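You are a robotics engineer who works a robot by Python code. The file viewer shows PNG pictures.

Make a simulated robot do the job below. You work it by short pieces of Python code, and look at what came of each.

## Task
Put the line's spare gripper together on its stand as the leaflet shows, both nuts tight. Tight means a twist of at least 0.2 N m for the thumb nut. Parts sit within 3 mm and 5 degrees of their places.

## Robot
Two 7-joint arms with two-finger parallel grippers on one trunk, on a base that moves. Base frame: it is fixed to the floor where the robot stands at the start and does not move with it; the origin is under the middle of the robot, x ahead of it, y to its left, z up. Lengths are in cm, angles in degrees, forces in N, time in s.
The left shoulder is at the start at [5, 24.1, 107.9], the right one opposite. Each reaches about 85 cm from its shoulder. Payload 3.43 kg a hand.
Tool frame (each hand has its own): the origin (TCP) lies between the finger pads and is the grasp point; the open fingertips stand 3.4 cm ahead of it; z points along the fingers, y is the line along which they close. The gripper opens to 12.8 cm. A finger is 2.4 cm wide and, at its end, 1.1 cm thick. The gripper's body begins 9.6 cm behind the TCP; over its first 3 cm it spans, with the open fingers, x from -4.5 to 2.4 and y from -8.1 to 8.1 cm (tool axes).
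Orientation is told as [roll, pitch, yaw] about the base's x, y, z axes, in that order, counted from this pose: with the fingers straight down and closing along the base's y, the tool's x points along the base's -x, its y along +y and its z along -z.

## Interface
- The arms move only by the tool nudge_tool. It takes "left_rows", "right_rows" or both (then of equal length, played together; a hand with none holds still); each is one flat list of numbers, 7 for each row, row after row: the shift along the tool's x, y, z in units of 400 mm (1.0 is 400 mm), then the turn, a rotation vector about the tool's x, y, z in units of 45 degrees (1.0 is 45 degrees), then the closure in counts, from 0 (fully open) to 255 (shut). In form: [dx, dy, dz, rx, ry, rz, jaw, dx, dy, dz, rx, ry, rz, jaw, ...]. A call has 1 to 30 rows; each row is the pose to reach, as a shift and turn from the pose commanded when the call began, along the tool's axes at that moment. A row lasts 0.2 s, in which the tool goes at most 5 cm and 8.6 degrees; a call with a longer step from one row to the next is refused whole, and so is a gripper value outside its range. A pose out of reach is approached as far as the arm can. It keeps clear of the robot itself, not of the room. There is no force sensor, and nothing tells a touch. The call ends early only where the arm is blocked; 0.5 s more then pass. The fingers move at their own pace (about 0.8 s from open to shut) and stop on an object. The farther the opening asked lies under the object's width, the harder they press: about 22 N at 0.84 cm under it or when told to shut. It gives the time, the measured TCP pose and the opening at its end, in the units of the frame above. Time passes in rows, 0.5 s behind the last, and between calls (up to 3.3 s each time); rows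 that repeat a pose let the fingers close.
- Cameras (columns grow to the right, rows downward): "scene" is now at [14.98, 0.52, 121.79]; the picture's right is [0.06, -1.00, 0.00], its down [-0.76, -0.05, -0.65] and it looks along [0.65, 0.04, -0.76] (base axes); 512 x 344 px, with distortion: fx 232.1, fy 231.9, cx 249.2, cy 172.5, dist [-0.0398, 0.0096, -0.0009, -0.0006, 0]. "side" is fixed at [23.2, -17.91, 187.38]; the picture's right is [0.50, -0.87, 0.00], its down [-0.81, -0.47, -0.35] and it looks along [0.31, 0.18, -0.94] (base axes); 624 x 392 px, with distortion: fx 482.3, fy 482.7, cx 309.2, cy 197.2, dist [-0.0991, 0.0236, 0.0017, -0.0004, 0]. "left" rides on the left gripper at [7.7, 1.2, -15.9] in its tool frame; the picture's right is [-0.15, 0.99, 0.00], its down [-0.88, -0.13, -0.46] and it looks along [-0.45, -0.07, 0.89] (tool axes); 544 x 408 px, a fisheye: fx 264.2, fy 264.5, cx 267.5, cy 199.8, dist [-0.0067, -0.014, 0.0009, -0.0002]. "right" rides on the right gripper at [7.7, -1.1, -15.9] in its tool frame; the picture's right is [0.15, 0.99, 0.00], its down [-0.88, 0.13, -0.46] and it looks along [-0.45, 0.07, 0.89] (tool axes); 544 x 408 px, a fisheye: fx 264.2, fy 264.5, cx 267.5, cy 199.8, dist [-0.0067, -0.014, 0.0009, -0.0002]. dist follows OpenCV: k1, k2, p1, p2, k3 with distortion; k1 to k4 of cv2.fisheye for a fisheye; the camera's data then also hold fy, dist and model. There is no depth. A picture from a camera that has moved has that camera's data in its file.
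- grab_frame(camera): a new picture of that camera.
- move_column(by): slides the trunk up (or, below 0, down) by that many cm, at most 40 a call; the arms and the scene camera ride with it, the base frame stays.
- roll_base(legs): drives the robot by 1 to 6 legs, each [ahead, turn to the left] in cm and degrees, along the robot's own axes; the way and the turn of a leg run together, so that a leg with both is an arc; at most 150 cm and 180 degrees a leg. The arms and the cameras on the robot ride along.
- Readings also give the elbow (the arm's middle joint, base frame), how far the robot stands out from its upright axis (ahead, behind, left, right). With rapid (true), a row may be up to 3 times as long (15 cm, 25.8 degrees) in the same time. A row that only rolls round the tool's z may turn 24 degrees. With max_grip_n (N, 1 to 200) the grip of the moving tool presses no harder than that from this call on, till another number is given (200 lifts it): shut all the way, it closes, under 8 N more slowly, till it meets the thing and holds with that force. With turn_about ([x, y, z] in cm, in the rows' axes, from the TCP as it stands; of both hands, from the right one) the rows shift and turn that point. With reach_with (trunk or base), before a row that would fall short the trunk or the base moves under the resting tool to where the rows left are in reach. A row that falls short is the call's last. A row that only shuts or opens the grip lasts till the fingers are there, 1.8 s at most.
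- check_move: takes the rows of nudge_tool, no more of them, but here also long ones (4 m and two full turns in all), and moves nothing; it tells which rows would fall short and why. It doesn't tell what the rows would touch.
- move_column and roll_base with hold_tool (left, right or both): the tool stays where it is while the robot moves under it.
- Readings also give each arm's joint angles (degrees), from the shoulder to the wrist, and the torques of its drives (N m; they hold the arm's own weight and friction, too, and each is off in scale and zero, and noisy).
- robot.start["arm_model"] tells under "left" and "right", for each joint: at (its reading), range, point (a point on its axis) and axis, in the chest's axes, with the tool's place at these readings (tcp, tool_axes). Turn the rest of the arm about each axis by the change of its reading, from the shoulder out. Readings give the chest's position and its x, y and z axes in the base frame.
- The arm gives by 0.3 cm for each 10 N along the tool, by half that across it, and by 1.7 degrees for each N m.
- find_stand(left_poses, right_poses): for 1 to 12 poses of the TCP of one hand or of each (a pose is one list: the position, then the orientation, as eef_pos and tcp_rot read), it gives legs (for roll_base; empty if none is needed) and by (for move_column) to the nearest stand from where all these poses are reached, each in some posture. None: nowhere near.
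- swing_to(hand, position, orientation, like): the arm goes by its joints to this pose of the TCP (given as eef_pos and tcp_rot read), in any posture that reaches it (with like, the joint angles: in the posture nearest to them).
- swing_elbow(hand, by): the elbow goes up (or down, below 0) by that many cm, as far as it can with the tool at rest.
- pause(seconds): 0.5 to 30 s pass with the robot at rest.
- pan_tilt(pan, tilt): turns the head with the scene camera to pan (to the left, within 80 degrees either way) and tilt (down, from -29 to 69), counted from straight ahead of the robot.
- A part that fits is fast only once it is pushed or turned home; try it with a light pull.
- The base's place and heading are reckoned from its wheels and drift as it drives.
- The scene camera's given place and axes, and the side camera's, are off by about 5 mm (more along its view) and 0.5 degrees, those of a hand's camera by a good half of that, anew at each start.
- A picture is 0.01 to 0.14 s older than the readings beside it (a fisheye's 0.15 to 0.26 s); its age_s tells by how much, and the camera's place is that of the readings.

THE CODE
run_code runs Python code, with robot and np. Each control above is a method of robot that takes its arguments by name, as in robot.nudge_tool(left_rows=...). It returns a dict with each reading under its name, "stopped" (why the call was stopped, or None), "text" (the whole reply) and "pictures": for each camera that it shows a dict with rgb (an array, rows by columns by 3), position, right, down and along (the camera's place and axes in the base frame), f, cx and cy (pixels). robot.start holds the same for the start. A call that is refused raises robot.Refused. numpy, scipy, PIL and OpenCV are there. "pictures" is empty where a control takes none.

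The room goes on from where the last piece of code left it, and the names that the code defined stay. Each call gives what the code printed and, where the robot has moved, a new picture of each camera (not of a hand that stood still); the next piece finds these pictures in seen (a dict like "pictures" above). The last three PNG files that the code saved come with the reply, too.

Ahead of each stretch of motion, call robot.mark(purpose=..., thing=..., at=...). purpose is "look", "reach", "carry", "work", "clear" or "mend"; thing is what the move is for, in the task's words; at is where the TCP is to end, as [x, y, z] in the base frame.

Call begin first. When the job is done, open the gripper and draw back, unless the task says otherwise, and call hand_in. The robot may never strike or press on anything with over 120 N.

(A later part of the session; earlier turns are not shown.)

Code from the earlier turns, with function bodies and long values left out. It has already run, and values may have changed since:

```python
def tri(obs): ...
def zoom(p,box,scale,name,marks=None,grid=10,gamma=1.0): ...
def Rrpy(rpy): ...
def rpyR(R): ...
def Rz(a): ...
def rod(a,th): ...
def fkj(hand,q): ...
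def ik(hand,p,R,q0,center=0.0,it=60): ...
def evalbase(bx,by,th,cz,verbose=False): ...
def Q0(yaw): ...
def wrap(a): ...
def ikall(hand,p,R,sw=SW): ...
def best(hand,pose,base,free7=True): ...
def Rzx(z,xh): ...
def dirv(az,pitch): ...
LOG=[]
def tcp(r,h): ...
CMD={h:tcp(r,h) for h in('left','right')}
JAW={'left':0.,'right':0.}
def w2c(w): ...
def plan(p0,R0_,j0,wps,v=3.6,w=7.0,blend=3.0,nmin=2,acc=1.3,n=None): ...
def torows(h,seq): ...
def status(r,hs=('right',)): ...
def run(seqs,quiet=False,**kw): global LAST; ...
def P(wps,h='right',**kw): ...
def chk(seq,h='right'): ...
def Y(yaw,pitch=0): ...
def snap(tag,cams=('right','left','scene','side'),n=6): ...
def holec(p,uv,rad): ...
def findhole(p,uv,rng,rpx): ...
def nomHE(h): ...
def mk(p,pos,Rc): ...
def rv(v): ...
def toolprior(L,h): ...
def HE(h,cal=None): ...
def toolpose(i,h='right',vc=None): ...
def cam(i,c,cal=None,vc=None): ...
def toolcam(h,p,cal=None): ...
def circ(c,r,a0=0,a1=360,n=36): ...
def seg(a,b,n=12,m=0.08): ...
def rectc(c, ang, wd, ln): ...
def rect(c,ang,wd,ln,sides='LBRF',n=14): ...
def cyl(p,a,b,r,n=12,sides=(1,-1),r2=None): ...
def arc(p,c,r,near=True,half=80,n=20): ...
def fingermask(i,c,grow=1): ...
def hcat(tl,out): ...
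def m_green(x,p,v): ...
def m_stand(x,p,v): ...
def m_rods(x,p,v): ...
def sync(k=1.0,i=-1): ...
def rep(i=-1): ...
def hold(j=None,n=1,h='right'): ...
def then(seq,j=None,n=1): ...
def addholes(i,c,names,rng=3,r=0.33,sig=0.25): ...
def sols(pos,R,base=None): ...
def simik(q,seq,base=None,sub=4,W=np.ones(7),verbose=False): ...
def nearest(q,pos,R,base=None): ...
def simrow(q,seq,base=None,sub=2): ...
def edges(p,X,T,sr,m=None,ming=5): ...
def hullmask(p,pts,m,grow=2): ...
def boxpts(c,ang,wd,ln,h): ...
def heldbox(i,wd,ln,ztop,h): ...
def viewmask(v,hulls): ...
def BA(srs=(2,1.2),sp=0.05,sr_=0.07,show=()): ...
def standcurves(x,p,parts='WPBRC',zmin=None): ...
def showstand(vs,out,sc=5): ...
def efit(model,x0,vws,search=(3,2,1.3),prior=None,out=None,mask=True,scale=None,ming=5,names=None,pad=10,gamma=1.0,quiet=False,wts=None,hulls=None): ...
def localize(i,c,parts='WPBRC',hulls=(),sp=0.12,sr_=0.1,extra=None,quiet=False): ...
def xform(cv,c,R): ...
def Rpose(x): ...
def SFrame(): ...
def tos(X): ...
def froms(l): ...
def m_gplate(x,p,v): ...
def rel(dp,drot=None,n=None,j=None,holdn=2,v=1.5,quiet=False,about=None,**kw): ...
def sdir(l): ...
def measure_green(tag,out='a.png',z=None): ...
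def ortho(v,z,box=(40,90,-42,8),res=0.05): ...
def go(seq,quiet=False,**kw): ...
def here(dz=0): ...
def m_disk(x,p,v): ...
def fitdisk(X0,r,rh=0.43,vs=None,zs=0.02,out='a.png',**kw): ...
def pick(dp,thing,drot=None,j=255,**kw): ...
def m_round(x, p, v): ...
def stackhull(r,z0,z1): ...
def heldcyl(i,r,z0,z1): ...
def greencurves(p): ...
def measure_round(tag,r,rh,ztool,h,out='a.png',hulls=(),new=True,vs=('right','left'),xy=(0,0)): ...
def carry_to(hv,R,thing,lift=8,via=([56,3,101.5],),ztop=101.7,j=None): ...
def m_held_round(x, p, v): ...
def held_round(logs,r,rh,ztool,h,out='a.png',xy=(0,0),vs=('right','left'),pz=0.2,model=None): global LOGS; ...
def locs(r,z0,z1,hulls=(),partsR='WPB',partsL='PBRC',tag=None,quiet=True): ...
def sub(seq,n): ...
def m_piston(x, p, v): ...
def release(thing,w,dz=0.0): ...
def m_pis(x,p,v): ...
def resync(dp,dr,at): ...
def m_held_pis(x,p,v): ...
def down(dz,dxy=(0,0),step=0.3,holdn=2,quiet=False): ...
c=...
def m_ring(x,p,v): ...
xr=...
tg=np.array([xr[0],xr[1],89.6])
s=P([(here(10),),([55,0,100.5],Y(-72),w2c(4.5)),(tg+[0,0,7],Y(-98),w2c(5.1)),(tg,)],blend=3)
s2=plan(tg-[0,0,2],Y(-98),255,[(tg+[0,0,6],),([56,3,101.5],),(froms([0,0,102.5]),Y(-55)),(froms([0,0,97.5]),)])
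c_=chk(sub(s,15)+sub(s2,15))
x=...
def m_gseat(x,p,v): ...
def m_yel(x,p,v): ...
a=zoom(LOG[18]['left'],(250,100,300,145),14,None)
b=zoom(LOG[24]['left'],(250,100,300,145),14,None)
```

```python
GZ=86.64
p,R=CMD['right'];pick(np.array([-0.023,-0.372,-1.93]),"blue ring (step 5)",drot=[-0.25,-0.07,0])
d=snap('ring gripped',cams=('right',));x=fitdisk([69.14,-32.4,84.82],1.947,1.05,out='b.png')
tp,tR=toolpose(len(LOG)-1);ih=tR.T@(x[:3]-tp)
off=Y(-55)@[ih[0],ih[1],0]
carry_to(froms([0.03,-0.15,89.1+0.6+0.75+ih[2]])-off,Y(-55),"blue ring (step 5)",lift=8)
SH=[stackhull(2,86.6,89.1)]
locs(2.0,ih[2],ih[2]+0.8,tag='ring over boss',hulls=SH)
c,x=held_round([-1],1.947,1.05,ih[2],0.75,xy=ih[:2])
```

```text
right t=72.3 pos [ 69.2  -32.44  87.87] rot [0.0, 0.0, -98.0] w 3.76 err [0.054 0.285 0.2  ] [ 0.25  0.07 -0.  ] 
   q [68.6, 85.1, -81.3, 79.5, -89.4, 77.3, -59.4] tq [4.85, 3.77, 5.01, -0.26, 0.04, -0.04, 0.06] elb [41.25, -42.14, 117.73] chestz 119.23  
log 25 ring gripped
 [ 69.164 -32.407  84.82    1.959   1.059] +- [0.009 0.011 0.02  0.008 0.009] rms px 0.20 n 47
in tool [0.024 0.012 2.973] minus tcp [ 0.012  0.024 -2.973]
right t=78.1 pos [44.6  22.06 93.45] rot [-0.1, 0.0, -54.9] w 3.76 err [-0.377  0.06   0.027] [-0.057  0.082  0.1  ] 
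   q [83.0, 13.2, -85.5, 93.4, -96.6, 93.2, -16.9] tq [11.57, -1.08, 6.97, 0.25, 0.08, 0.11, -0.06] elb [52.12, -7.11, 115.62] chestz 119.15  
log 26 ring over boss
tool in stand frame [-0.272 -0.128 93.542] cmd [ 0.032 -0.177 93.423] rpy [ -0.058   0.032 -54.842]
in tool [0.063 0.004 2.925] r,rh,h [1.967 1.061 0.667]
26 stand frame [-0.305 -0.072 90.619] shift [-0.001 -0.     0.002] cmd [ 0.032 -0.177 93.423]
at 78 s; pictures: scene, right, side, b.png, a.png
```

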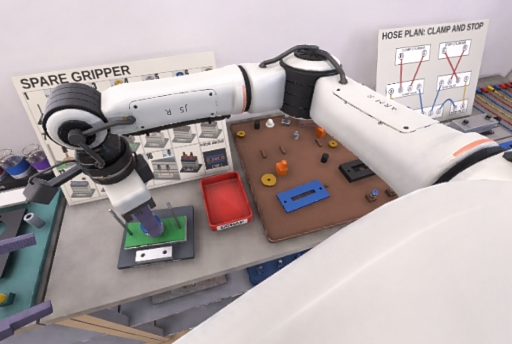

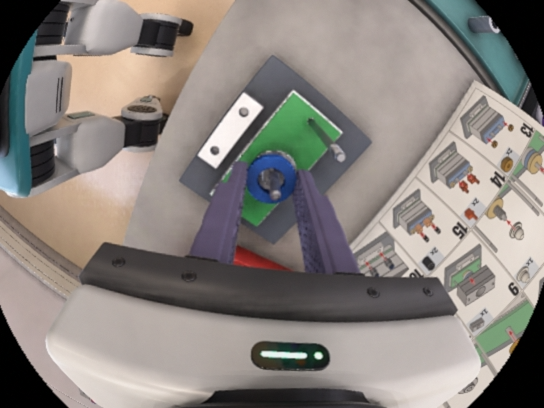

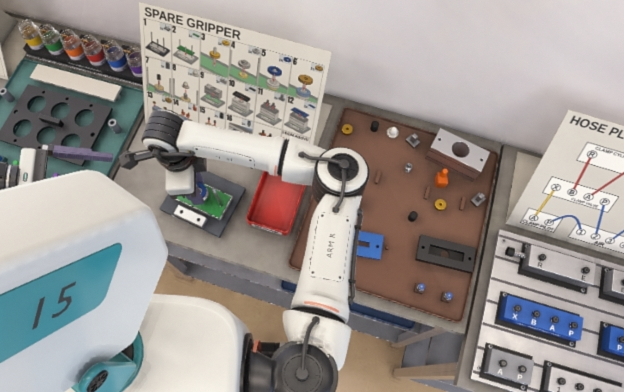

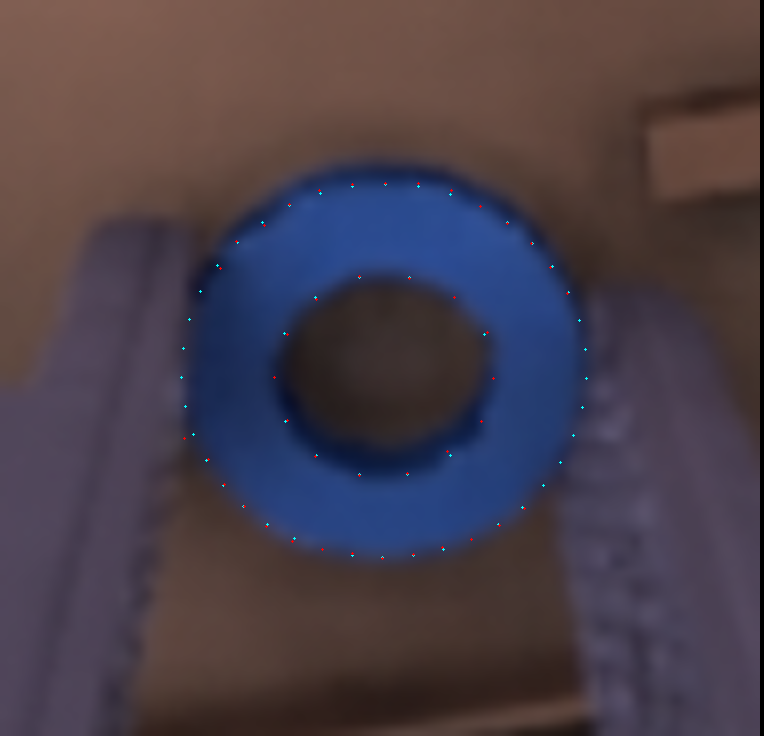

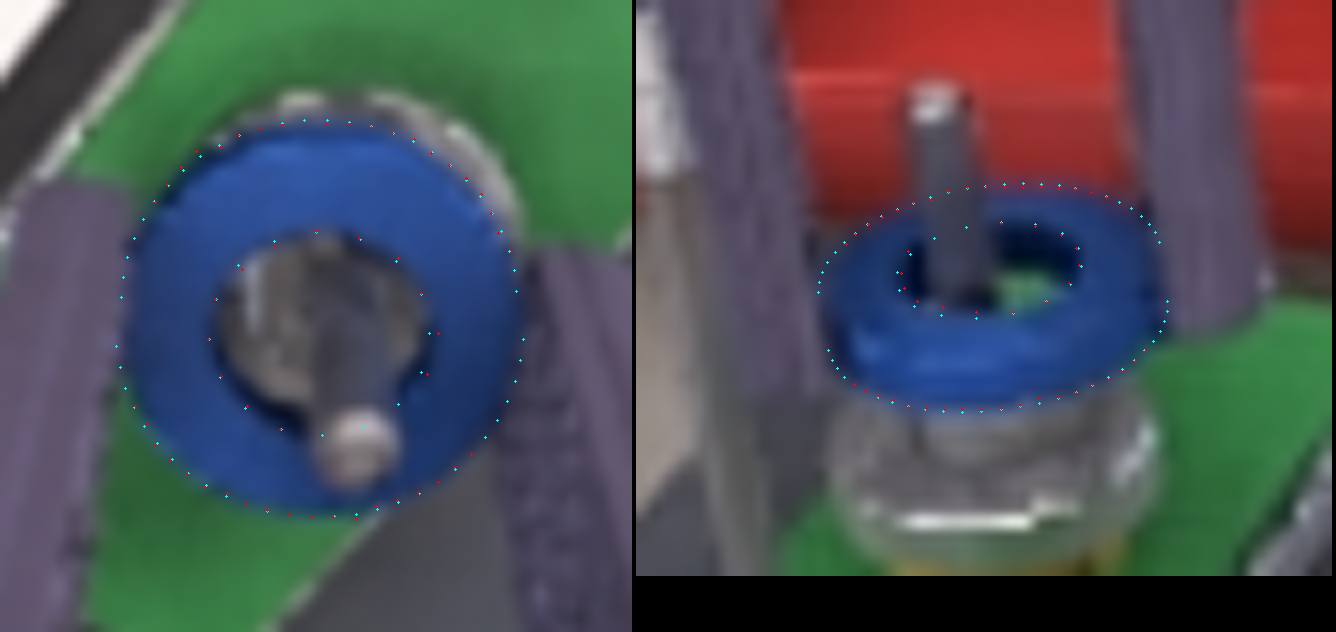

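```python
rel(sdir([0.29,0.06,-0.55]),n=2)
locs(2.0,2.93,3.7,tag='ring at boss',hulls=SH)
c,x=held_round([-2,-1],1.96,1.06,2.93,0.7,xy=(0.06,0.005))
if np.hypot(*c[:2])<0.12:
    down(c[2]-89.05,(-c[0]*0.7,-c[1]*0.7))
    locs(2.0,2.93,3.7,tag='ring down',hulls=SH)
    c,x=held_round([-1],1.96,1.06,2.93,0.7,xy=(0.06,0.005),out='b.png')
```

```text
right t=79.0 pos [45.09 22.25 93.01] rot [-0.1, 0.0, -54.9] w 3.76 err [-0.171  0.167  0.137] [-0.057  0.082  0.1  ] 
   q [82.6, 13.0, -85.8, 92.3, -97.0, 92.8, -17.8] tq [11.52, -0.6, 6.76, 0.55, 0.0, 0.0, 0.05] elb [51.97, -6.77, 115.15] chestz 119.15  
log 27 ring at boss
tool in stand frame [ 0.149  0.005 93.046] cmd [ 0.322 -0.117 92.873] rpy [ -0.06    0.046 -54.904]
in tool [0.049 0.007 2.949] r,rh,h [1.967 1.068 0.668]
26 stand frame [-0.301 -0.074 90.614] shift [-0.008  0.008  0.021] cmd [ 0.032 -0.177 93.423]
27 stand frame [ 0.134  0.043 90.075] shift [ 0.008 -0.008 -0.022] cmd [ 0.322 -0.117 92.873]
at 79 s; pictures: scene, right, side, a.png
```

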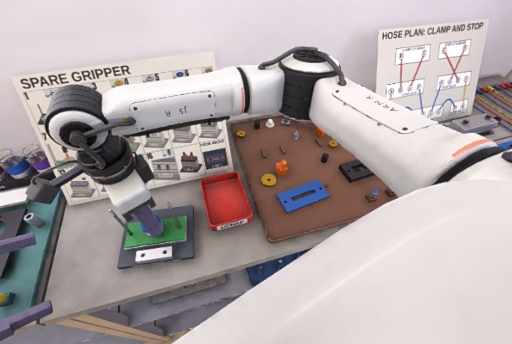

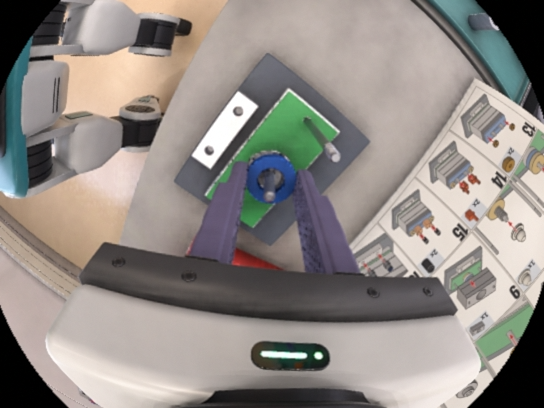

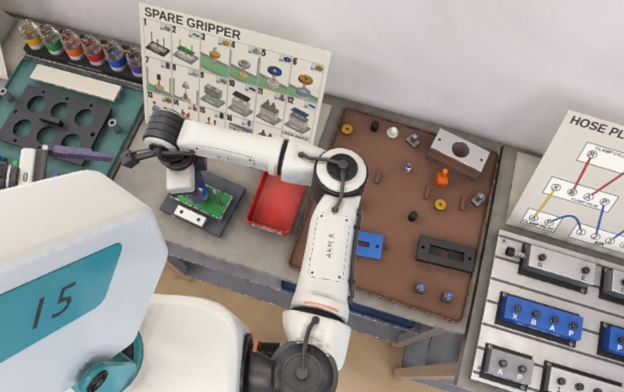

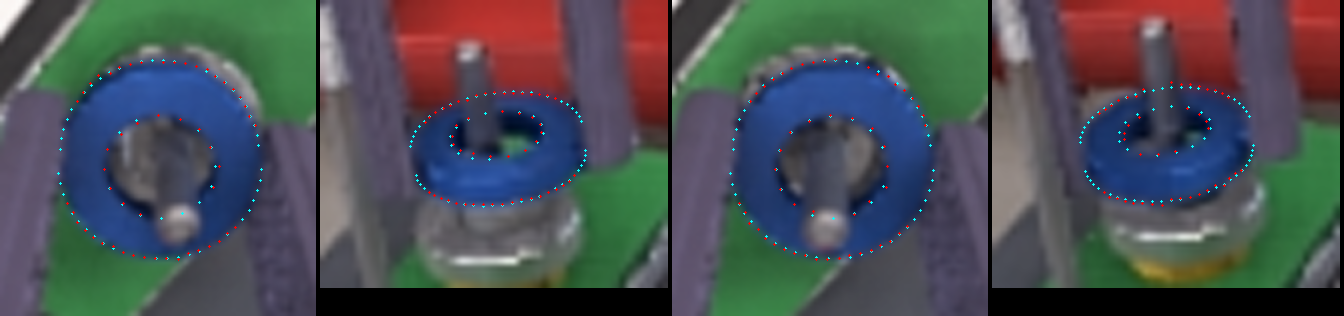

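```python
down(1.05,(-0.12,-0.04),step=0.26)
locs(2.0,2.93,3.7,tag='ring down',hulls=SH)
c,x=held_round([-1],1.96,1.06,2.95,0.67,xy=(0.05,0.005),out='b.png')
```

```text
right t=80.3 pos [44.9  22.23 92.67] rot [0.2, 0.0, -55.0] w 3.76 err [-0.245  0.196  0.847] [ 0.115 -0.164 -0.   ] 
   q [82.3, 13.1, -86.1, 92.5, -97.5, 92.5, -17.6] tq [6.84, -0.36, 1.9, -0.67, -0.36, -0.57, -0.03] elb [52.28, -7.16, 115.49] chestz 119.26  
log 28 ring down
tool in stand frame [ 0.011 -0.052 92.793] cmd [ 0.202 -0.157 91.823] rpy [  0.203  -0.052 -54.811]
in tool [0.084 0.006 2.895] r,rh,h [1.96  1.043 0.718]
28 stand frame [-0.017  0.026 89.9  ] shift [-0.     0.     0.002] cmd [ 0.202 -0.157 91.823]
at 80 s; pictures: scene, side, b.png
```

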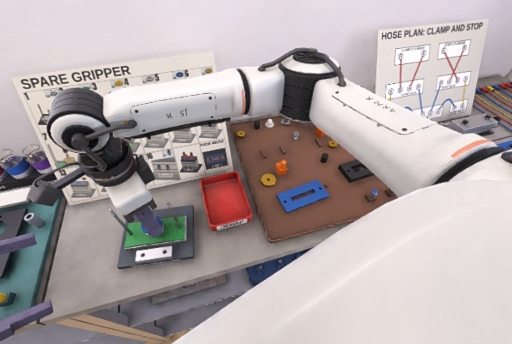

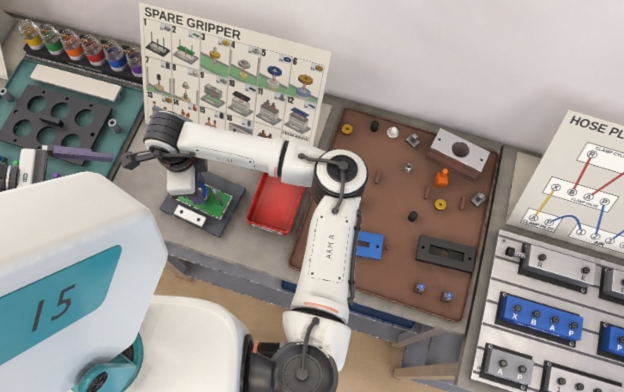

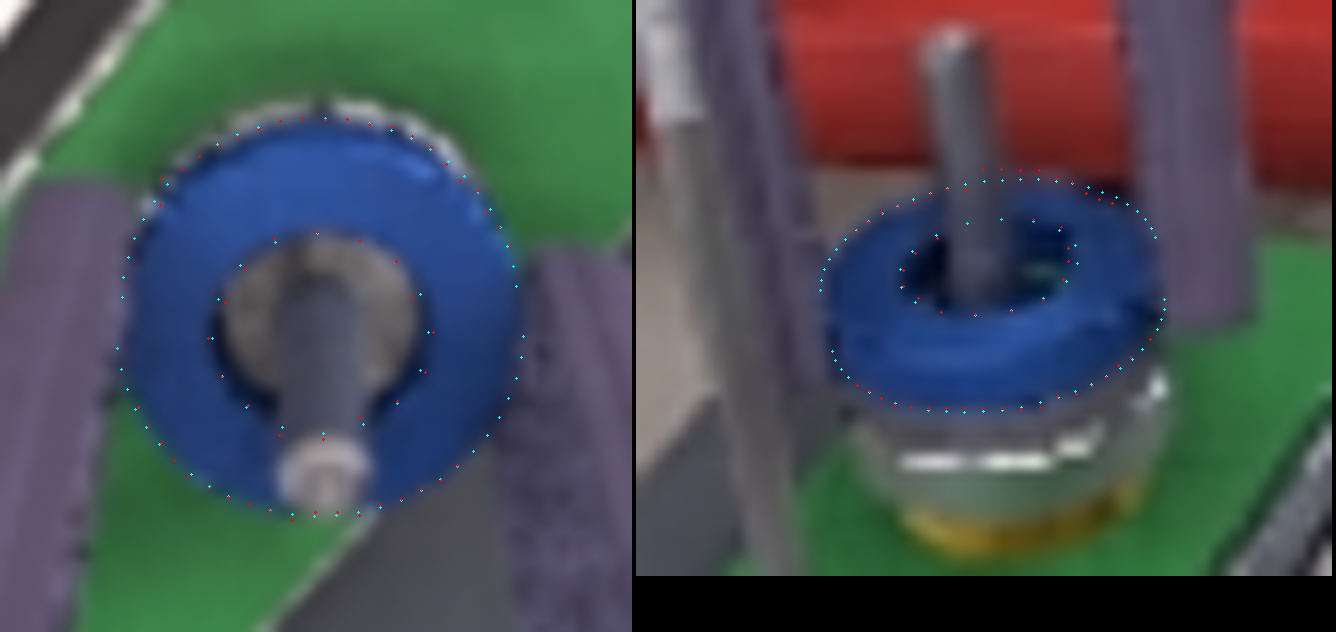

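```python
def circle(rad,dz0=0,dz1=0,n=8,turns=1,ph=0,holdn=1,quiet=False,endc=True):
    p,R=CMD['right'];N=int(n*turns);s=[]
    if dz0: s.append((p+[0,0,dz0],R,JAW['right']))
    for k in range(N):
        a=np.radians(ph)+2*np.pi*k/n;s.append((p+sdir([rad*np.cos(a),rad*np.sin(a),dz0+(dz1-dz0)*(k+1)/N]),R,JAW['right']))
    if endc: s.append((p+[0,0,dz1],R,JAW['right']))
    return run({'right':then(s,n=holdn)},quiet=quiet)
robot.mark(purpose="work",thing="blue ring (step 5)",at=list(here(0.4)))
circle(0.2,0.5,0.45,n=8,ph=-55,holdn=2)
locs(2.0,2.93,3.7,tag='ring wiggled',hulls=SH)
c,x=held_round([-1],1.96,1.06,2.9,0.7,xy=(0.07,0.005),out='b.png')
```

```text
right t=82.8 pos [44.87 22.17 92.45] rot [-0.1, 0.0, -54.9] w 3.76 err [-0.275  0.136  0.177] [-0.057  0.082  0.1  ] 
   q [82.1, 13.1, -86.3, 92.6, -97.5, 92.2, -17.6] tq [11.29, -0.56, 6.77, 0.65, 0.01, -0.14, 0.02] elb [51.81, -6.73, 115.27] chestz 119.23  
log 29 ring wiggled
tool in stand frame [-0.035 -0.044 92.473] cmd [ 0.202 -0.157 92.273] rpy [ -0.087   0.02  -54.852]
in tool [0.025 0.005 2.91 ] r,rh,h [1.94  1.031 0.774]
29 stand frame [-0.047 -0.021 89.563] shift [ 0. -0. -0.] cmd [ 0.202 -0.157 92.273]
at 83 s; pictures: scene, right, side, b.png
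```

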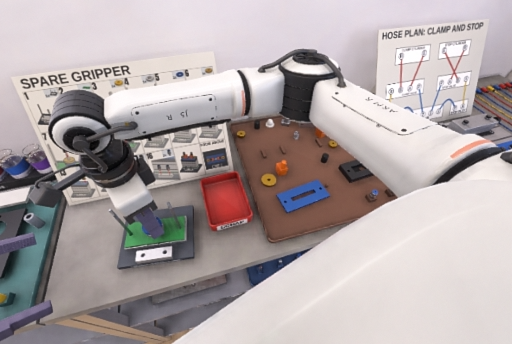

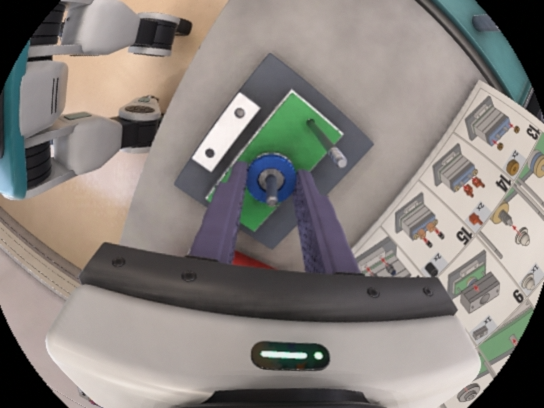

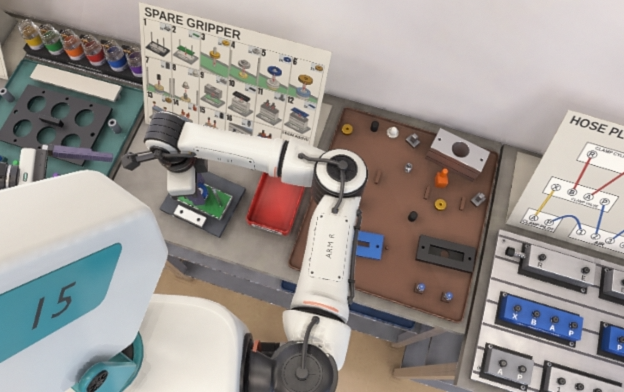

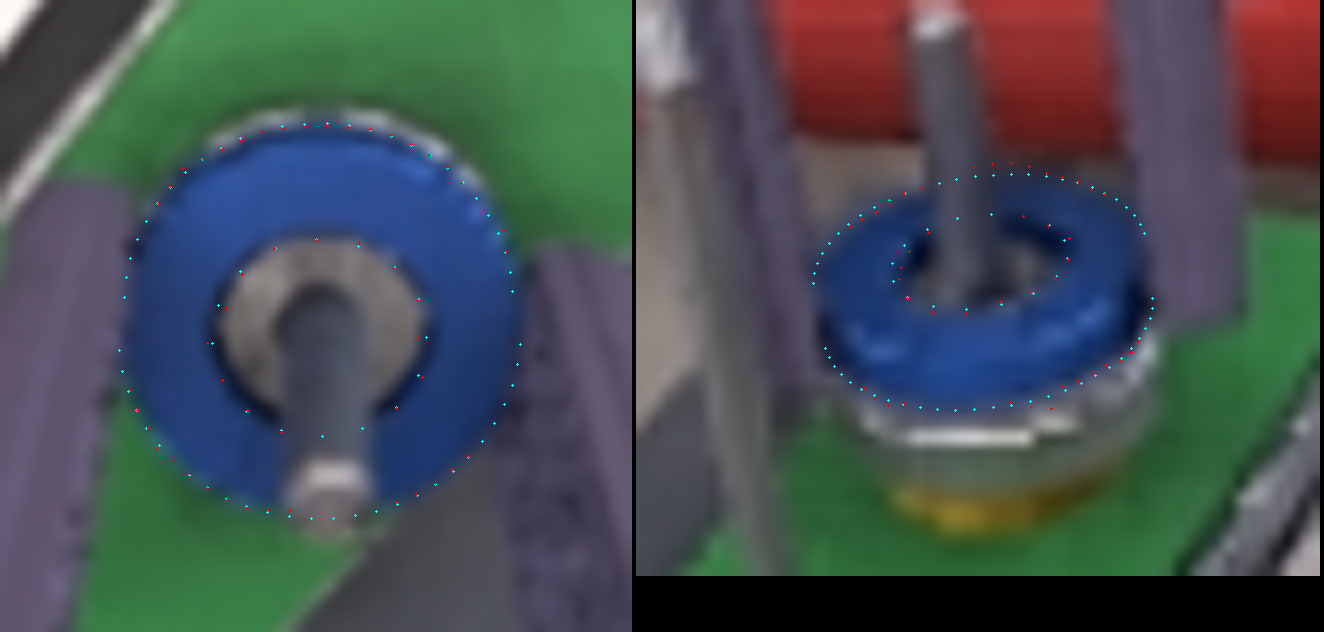

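```python
robot.mark(purpose="carry",thing="blue ring (step 5)",at=list(here(-0.6)))
r=down(0.62,holdn=1)
if r['right_eef_pos'][2]<92.15:
    release("blue ring (step 5)",4.9,0.1)
    tg=np.array([58.35,-4.4,89.4])
    robot.mark(purpose="reach",thing="brass disk (step 6)",at=list(tg))
    s=P([(here(10),),([52,6,100.5],),(tg+[0,0,6],Y(-60),w2c(5.1)),(tg,)],blend=3)
    go(then(s,n=2));d=snap('over gold');rep()
    x=fitdisk([58.35,-4.4,84.85],1.93,0.44)
    zoom(d['left'],(240,75,310,145),12,'b.png')
```

```text
right t=83.5 pos [44.95 22.16 92.02] rot [-0.1, 0.0, -54.9] w 3.76 err [-0.195  0.126  0.367] [-0.057  0.082  0.1  ] 
   q [81.7, 13.0, -86.6, 92.0, -97.9, 91.8, -18.0] tq [9.34, -0.47, 5.2, 0.28, -0.1, -0.36, 0.03] elb [51.93, -6.88, 115.18] chestz 119.25  
right t=88.4 pos [58.37 -4.07 89.5 ] rot [-0.3, 0.2, -59.9] w 5.07 err [0.02 0.33 0.1 ] [0.023 0.36  0.101] 
   q [74.8, 61.9, -82.4, 110.0, -98.3, 87.0, -43.9] tq [8.61, 1.64, 6.42, 0.36, 0.01, -0.03, -0.02] elb [49.29, -32.92, 115.3] chestz 119.15  
log 30 over gold
tool [58.335 -4.036 89.493] [ -0.278   0.207 -59.876] minus cmd [-0.015  0.364  0.093] [0.04  0.344 0.124]
 [58.425 -4.403 84.85   1.925  0.44 ] +- [0.008 0.009 0.02  0.006 0.008] rms px 0.17 n 59
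in tool [-0.379 -0.084  4.642] minus tcp [ 0.09  -0.367 -4.643]
at 88 s; pictures: scene, right, side, a.png, b.png
```

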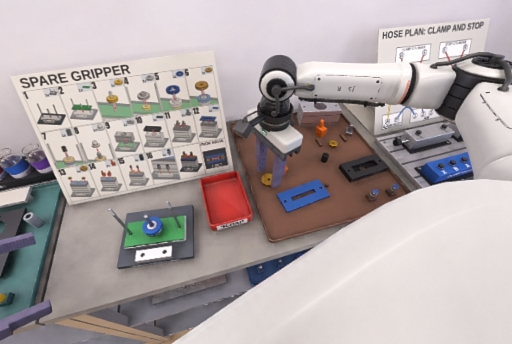

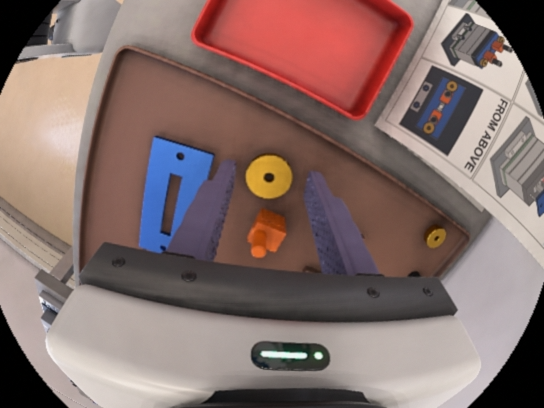

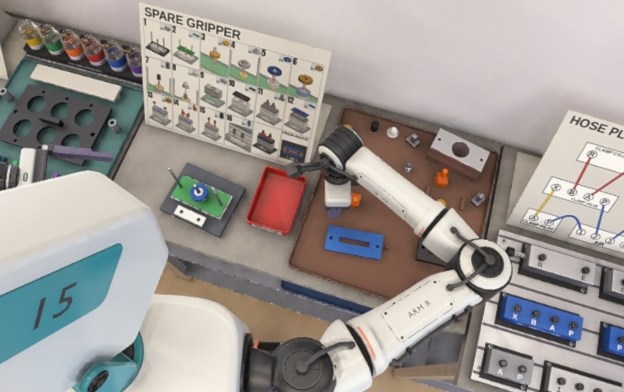

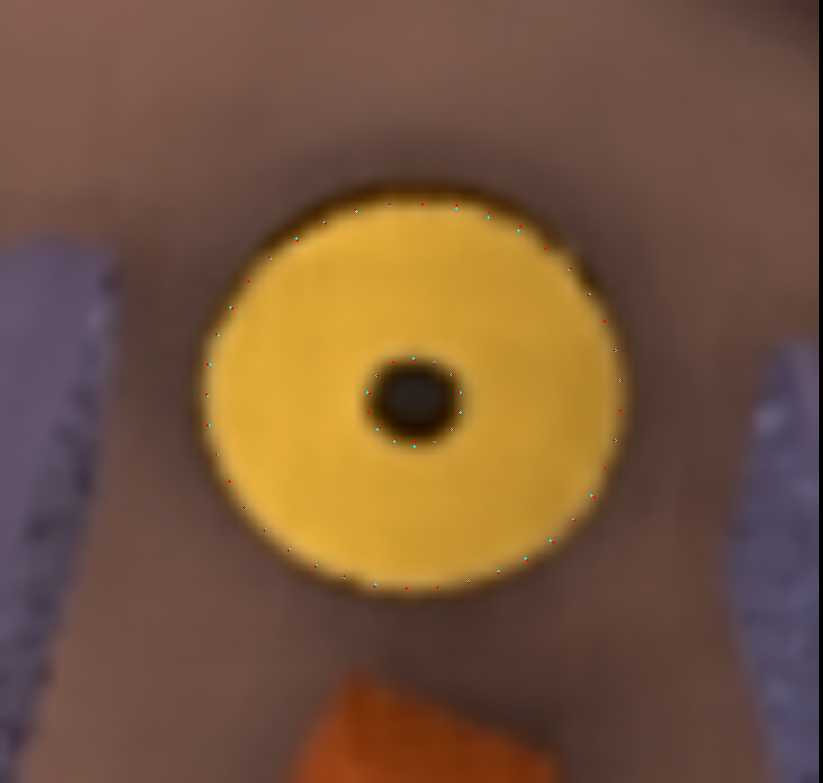

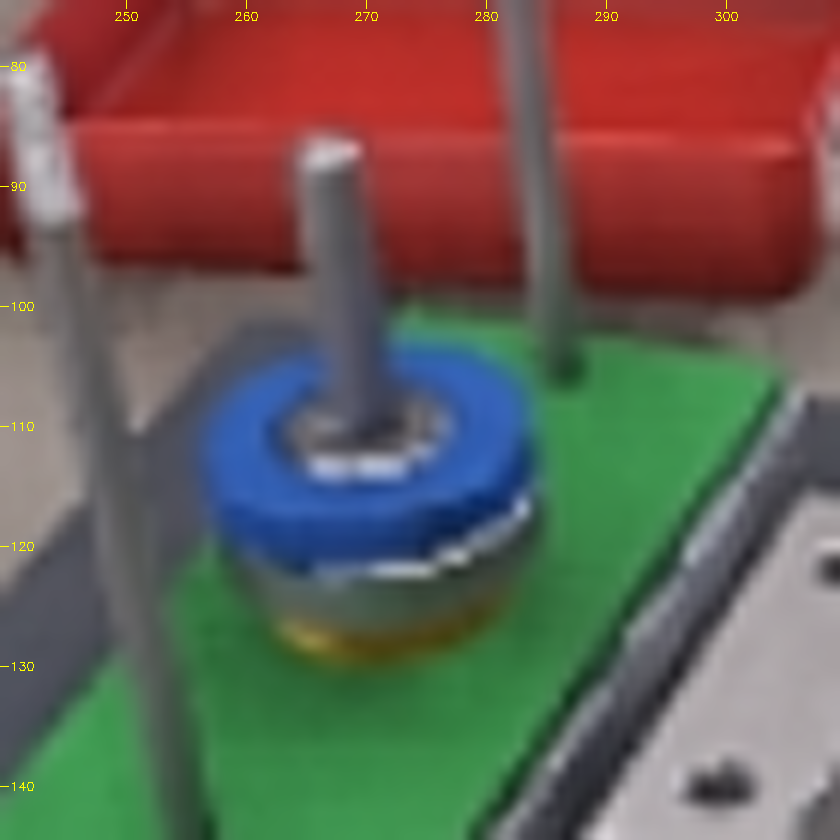

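```python
pick(np.array([0.09,-0.367,-1.8]),"brass disk (step 6)",drot=[0,-0.2,0])
d=snap('gold gripped',cams=('right',));x=fitdisk([58.4,-4.4,84.85],1.925,0.44,out=None)
tp,tR=toolpose(len(LOG)-1);ih=tR.T@(x[:3]-tp)
resync(np.array([-0.15,0.15,0.15]),[0,0,0],here())
off=Y(-55)@[ih[0],ih[1],0]
carry_to(froms([0,0,92.82+0.6+0.8+ih[2]])-off,Y(-55),"brass disk (step 6)",lift=7,via=([53,6,101.5],))
locs(2.0,ih[2],ih[2]+0.8,tag='gold over rod',hulls=SH)
c,x=held_round([-1],1.95,0.44,ih[2],0.78,xy=ih[:2])
rel(sdir([-0.8*c[0],-0.8*c[1],-(c[2]-x[5]-93.05)]),n=2)
locs(2.0,ih[2],ih[2]+0.8,tag='gold at tip',hulls=SH)
c,x=held_round([-2,-1],1.95,0.44,ih[2],0.78,xy=ih[:2],out='b.png')
```

```text
right t=90.4 pos [58.28 -4.57 87.87] rot [0.2, 0.1, -60.0] w 3.84 err [-0.16   0.197  0.27 ] [0.187 0.077 0.   ] 
   q [72.8, 62.6, -83.2, 109.9, -100.5, 84.5, -44.2] tq [6.97, 1.03, 4.89, 0.55, 0.2, 0.02, 0.05] elb [48.83, -33.13, 114.39] chestz 119.15  
log 31 gold gripped
 [58.273 -4.405 84.85   1.93   0.451] +- [0.009 0.01  0.02  0.007 0.008] rms px 0.16 n 49
in tool [0.122 0.019 2.952] minus tcp [-0.038  0.122 -2.952]
right t=94.1 pos [44.95 22.2  97.13] rot [-0.2, 0.3, -55.0] w 3.84 err [-0.036  0.138 -0.042] [0.131 0.336 0.001] 
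   q [86.1, 13.0, -82.8, 92.5, -93.3, 96.3, -17.5] tq [11.35, -1.05, 6.84, -0.13, 0.03, -0.05, -0.02] elb [52.38, -6.83, 117.51] chestz 119.28  
log 32 gold over rod
tool in stand frame [ 0.12  -0.037 97.266] cmd [ 0.045 -0.115 97.172] rpy [ -0.18    0.244 -54.892]
in tool [0.134 0.016 2.946] r,rh,h [1.925 0.419 0.726]
32 stand frame [ 0.051  0.093 94.32 ] shift [-0. -0.  0.] cmd [ 0.045 -0.115 97.172]
right t=95.0 pos [44.88 22.03 96.55] rot [-0.1, 0.3, -54.9] w 3.84 err [-0.071  0.045 -0.078] [0.188 0.254 0.1  ] 
   q [85.6, 13.1, -83.1, 92.9, -93.8, 95.9, -17.3] tq [11.7, -0.28, 6.99, 0.01, 0.01, 0.04, 0.01] elb [52.12, -6.76, 117.3] chestz 119.28  
log 33 gold at tip
tool in stand frame [ 0.027 -0.071 96.658] cmd [ 0.004 -0.19  96.628] rpy [ -0.159   0.183 -54.867]
in tool [0.125 0.016 2.959] r,rh,h [1.926 0.431 0.726]
32 stand frame [ 0.049  0.089 94.318] shift [-0.007  0.003  0.011] cmd [ 0.045 -0.115 97.172]
33 stand frame [-0.027  0.045 93.687] shift [ 0.007 -0.003 -0.011] cmd [ 0.004 -0.19  96.628]
at 95 s; pictures: scene, right, side, a.png, b.png
```

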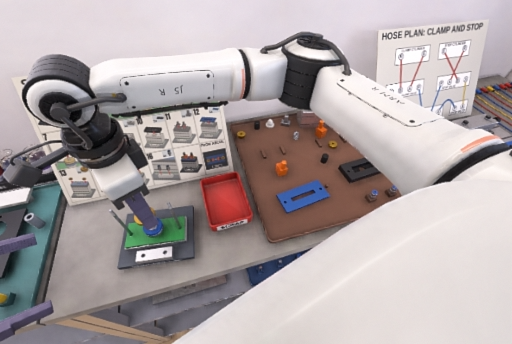

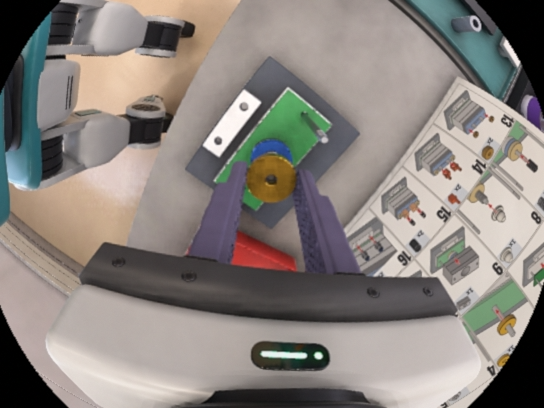

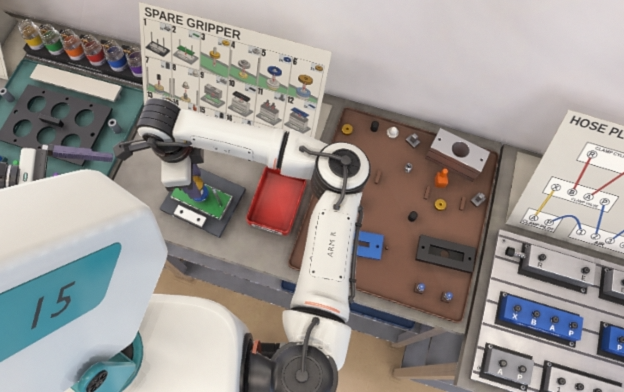

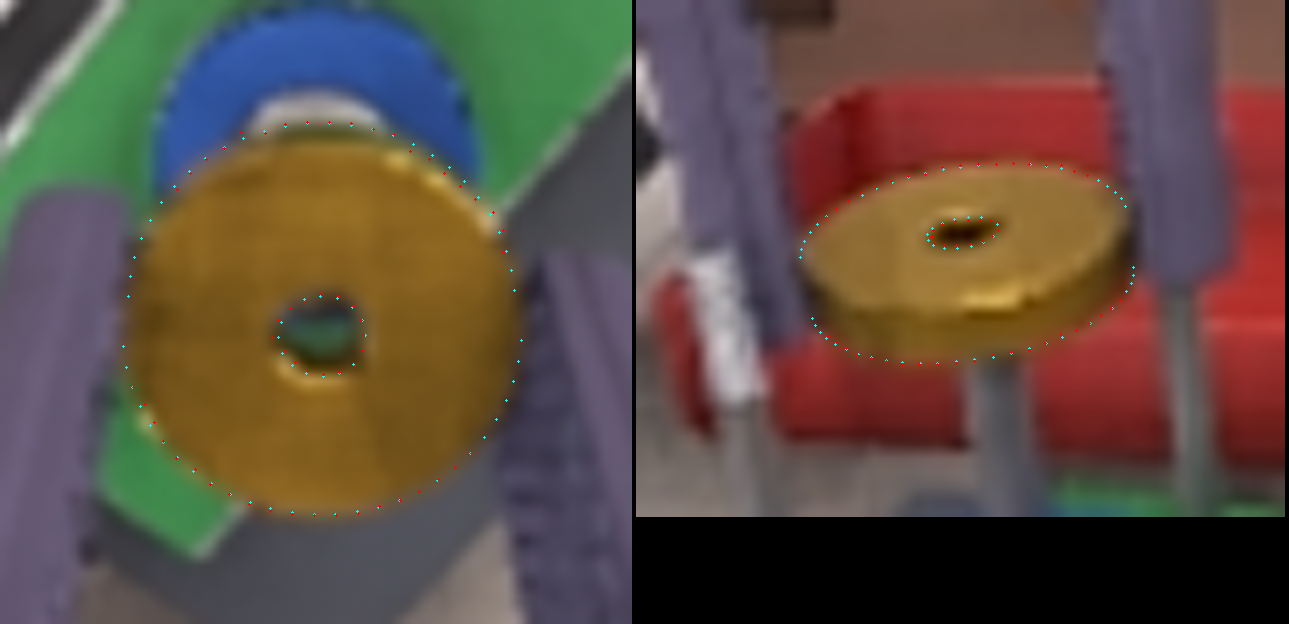

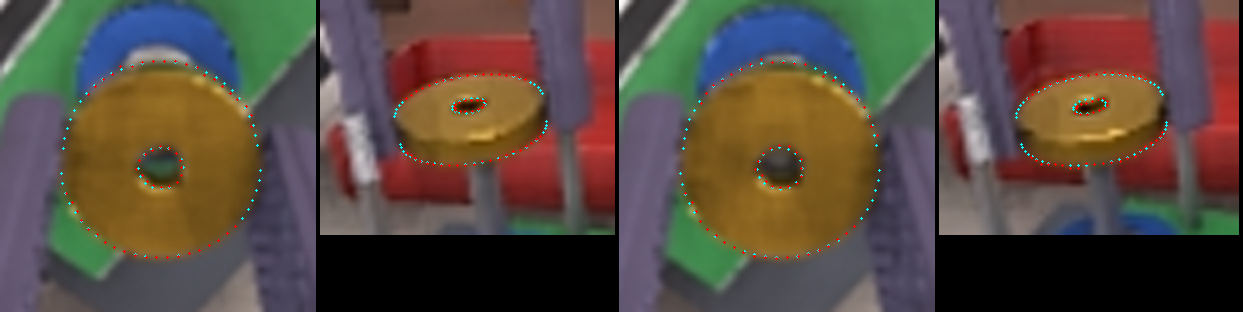

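```python
def zerr(r): return r['right_eef_pos'][2]-CMD['right'][0][2]
r=down(0.7,(0.02,-0.03),holdn=1)
if zerr(r)<0.22:
    dz=93.687-0.7-89.9
    robot.mark(purpose="carry",thing="brass disk (step 6)",at=list(here(-dz)))
    rel([0,0,-dz],v=1.3,holdn=2)
    d=snap('gold down');zoom(d['left'],(240,75,310,145),12,'b.png')
def m_cylw(x,p,v): # cx,cy,ztop,r,zbot
    return cyl(p,[x[0],x[1],x[4]+0.15],[x[0],x[1],x[2]-0.15],x[3],n=10)+[arc(p,x[:3],x[3],near=False,half=80,n=14),arc(p,[x[0],x[1],x[4]],x[3],near=True,half=70,n=12)]
print(tri([(cam(11,'right'),(323.5,150)),(cam(5,'right'),(473,184)),(cam(12,'right'),(329,153))]))
xs=efit(m_cylw,[74.3,-15.1,86.3,0.7,84.1],[(11,'right'),(12,'right'),(5,'right'),(18,'right'),(2,'right')],prior=[.5,.5,.5,.2,.1],out='a.png',search=(4,2.5,1.5),pad=8)
```

```text
right t=95.7 pos [44.86 22.   95.97] rot [-0.2, 0.4, -55.1] w 3.84 err [-0.114  0.043  0.042] [ 0.213  0.393 -0.099] 
   q [85.0, 13.3, -83.6, 93.0, -94.3, 95.3, -17.4] tq [11.38, -1.14, 7.03, -0.22, 0.01, 0.0, -0.02] elb [52.03, -6.78, 116.78] chestz 119.28  
right t=97.0 pos [44.86 22.08 92.78] rot [0.0, 0.4, -55.0] w 3.84 err [-0.114  0.123 -0.061] [ 0.328  0.229 -0.   ] 
   q [82.1, 13.7, -85.9, 93.1, -97.4, 92.3, -17.6] tq [10.65, -0.19, 6.0, 0.31, 0.27, 0.7, 0.01] elb [52.21, -7.29, 115.06] chestz 119.28  
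log 34 gold down
(array([ 74.793, -15.315,  86.065]), [[-0.2, -1.2], [-0.1, 1.5], [-0.6, -1.1]])
 [ 74.566 -15.239  86.508   0.566  84.166] +- [0.008 0.009 0.026 0.006 0.019] rms px 0.47 n 204
at 97 s; pictures: scene, right, side, b.png, a.png
```

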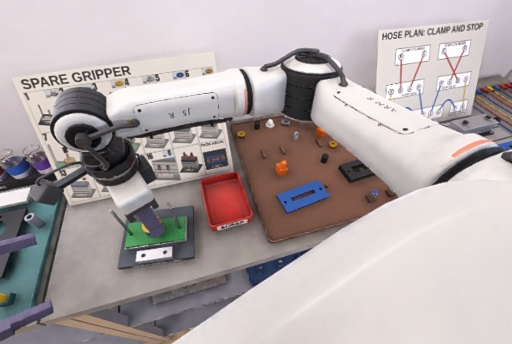

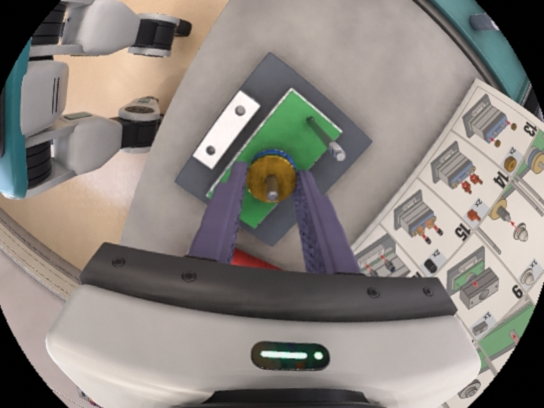

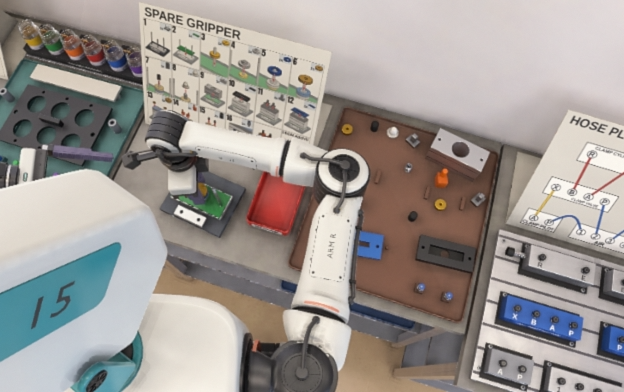

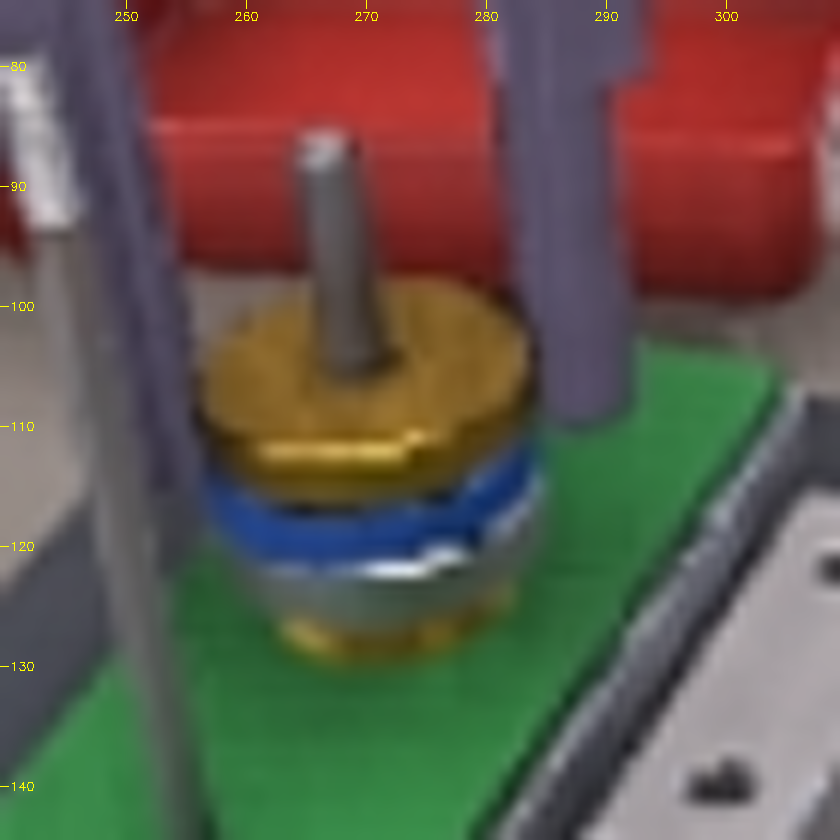

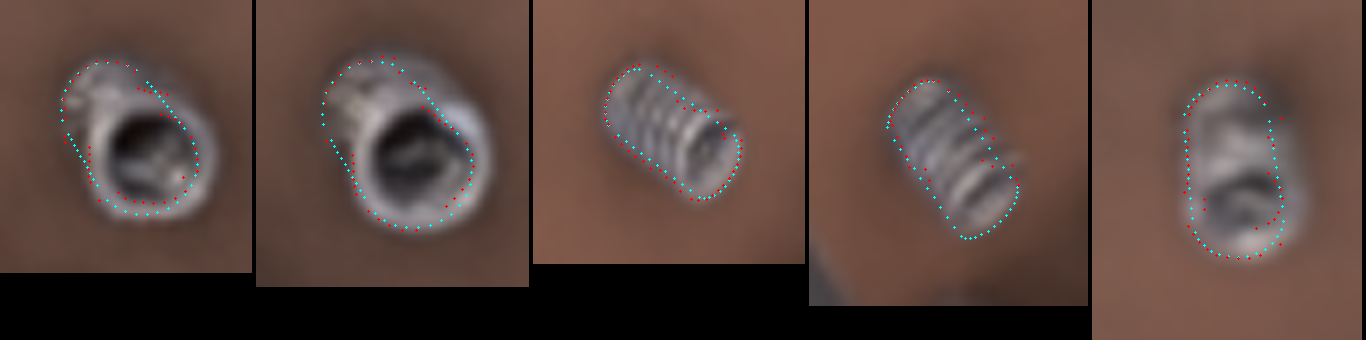

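```python
release("brass disk (step 6)",4.9)
tg=np.array([74.62,-15.25,90.6])
robot.mark(purpose="reach",thing="spring (step 7)",at=list(tg))
s=P([(here(8.5),),([57,2,100.5],Y(-70),w2c(3.5)),(tg+[0,0,6],Y(-80),w2c(2.8)),(tg,)],blend=3)
go(then(s,n=2));d=snap('over spring');rep()
def m_spr(x,p,v): return cyl(p,[x[0],x[1],x[4]+0.15],[x[0],x[1],x[2]-0.15],x[3],n=10)+[arc(p,x[:3],x[3],near=False,half=85,n=16),arc(p,[x[0],x[1],x[4]],x[3],near=True,half=70,n=12)]
xs=efit(m_spr,[74.65,-15.25,86.45,0.72,84.1],[(-1,'right')],prior=[.5,.5,.2,.03,.03],out='a.png',search=(3,2,1.3),pad=20)
tp,tR=toolpose(len(LOG)-1);print('in tool',tR.T@(xs[:3]-tp),xs[:3]-tp)
zoom(d['right'],(330,40,480,280),5,'b.png')
```

```text
right t=103.2 pos [ 74.77 -15.18  90.43] rot [-0.1, 0.1, -80.1] w 2.84 err [ 0.15  0.07 -0.17] [ 0.081  0.116 -0.1  ] 
   q [76.3, 60.2, -79.1, 69.6, -95.7, 86.8, -62.8] tq [10.04, 1.56, 6.16, -0.03, 0.02, 0.04, 0.02] elb [49.75, -32.13, 115.9] chestz 119.44  
log 35 over spring
tool [ 74.755 -15.262  90.36 ] [ -0.227   0.106 -79.951] minus cmd [ 0.135 -0.012 -0.24 ] [0.065 0.242 0.05 ]
 [ 74.682 -15.267  86.109   0.685  84.102] +- [0.008 0.019 0.071 0.008 0.03 ] rms px 0.19 n 50
in tool [-0.001 -0.056  4.251] [-0.073 -0.006 -4.251]
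at 103 s; pictures: scene, right, side, a.png, b.png
```

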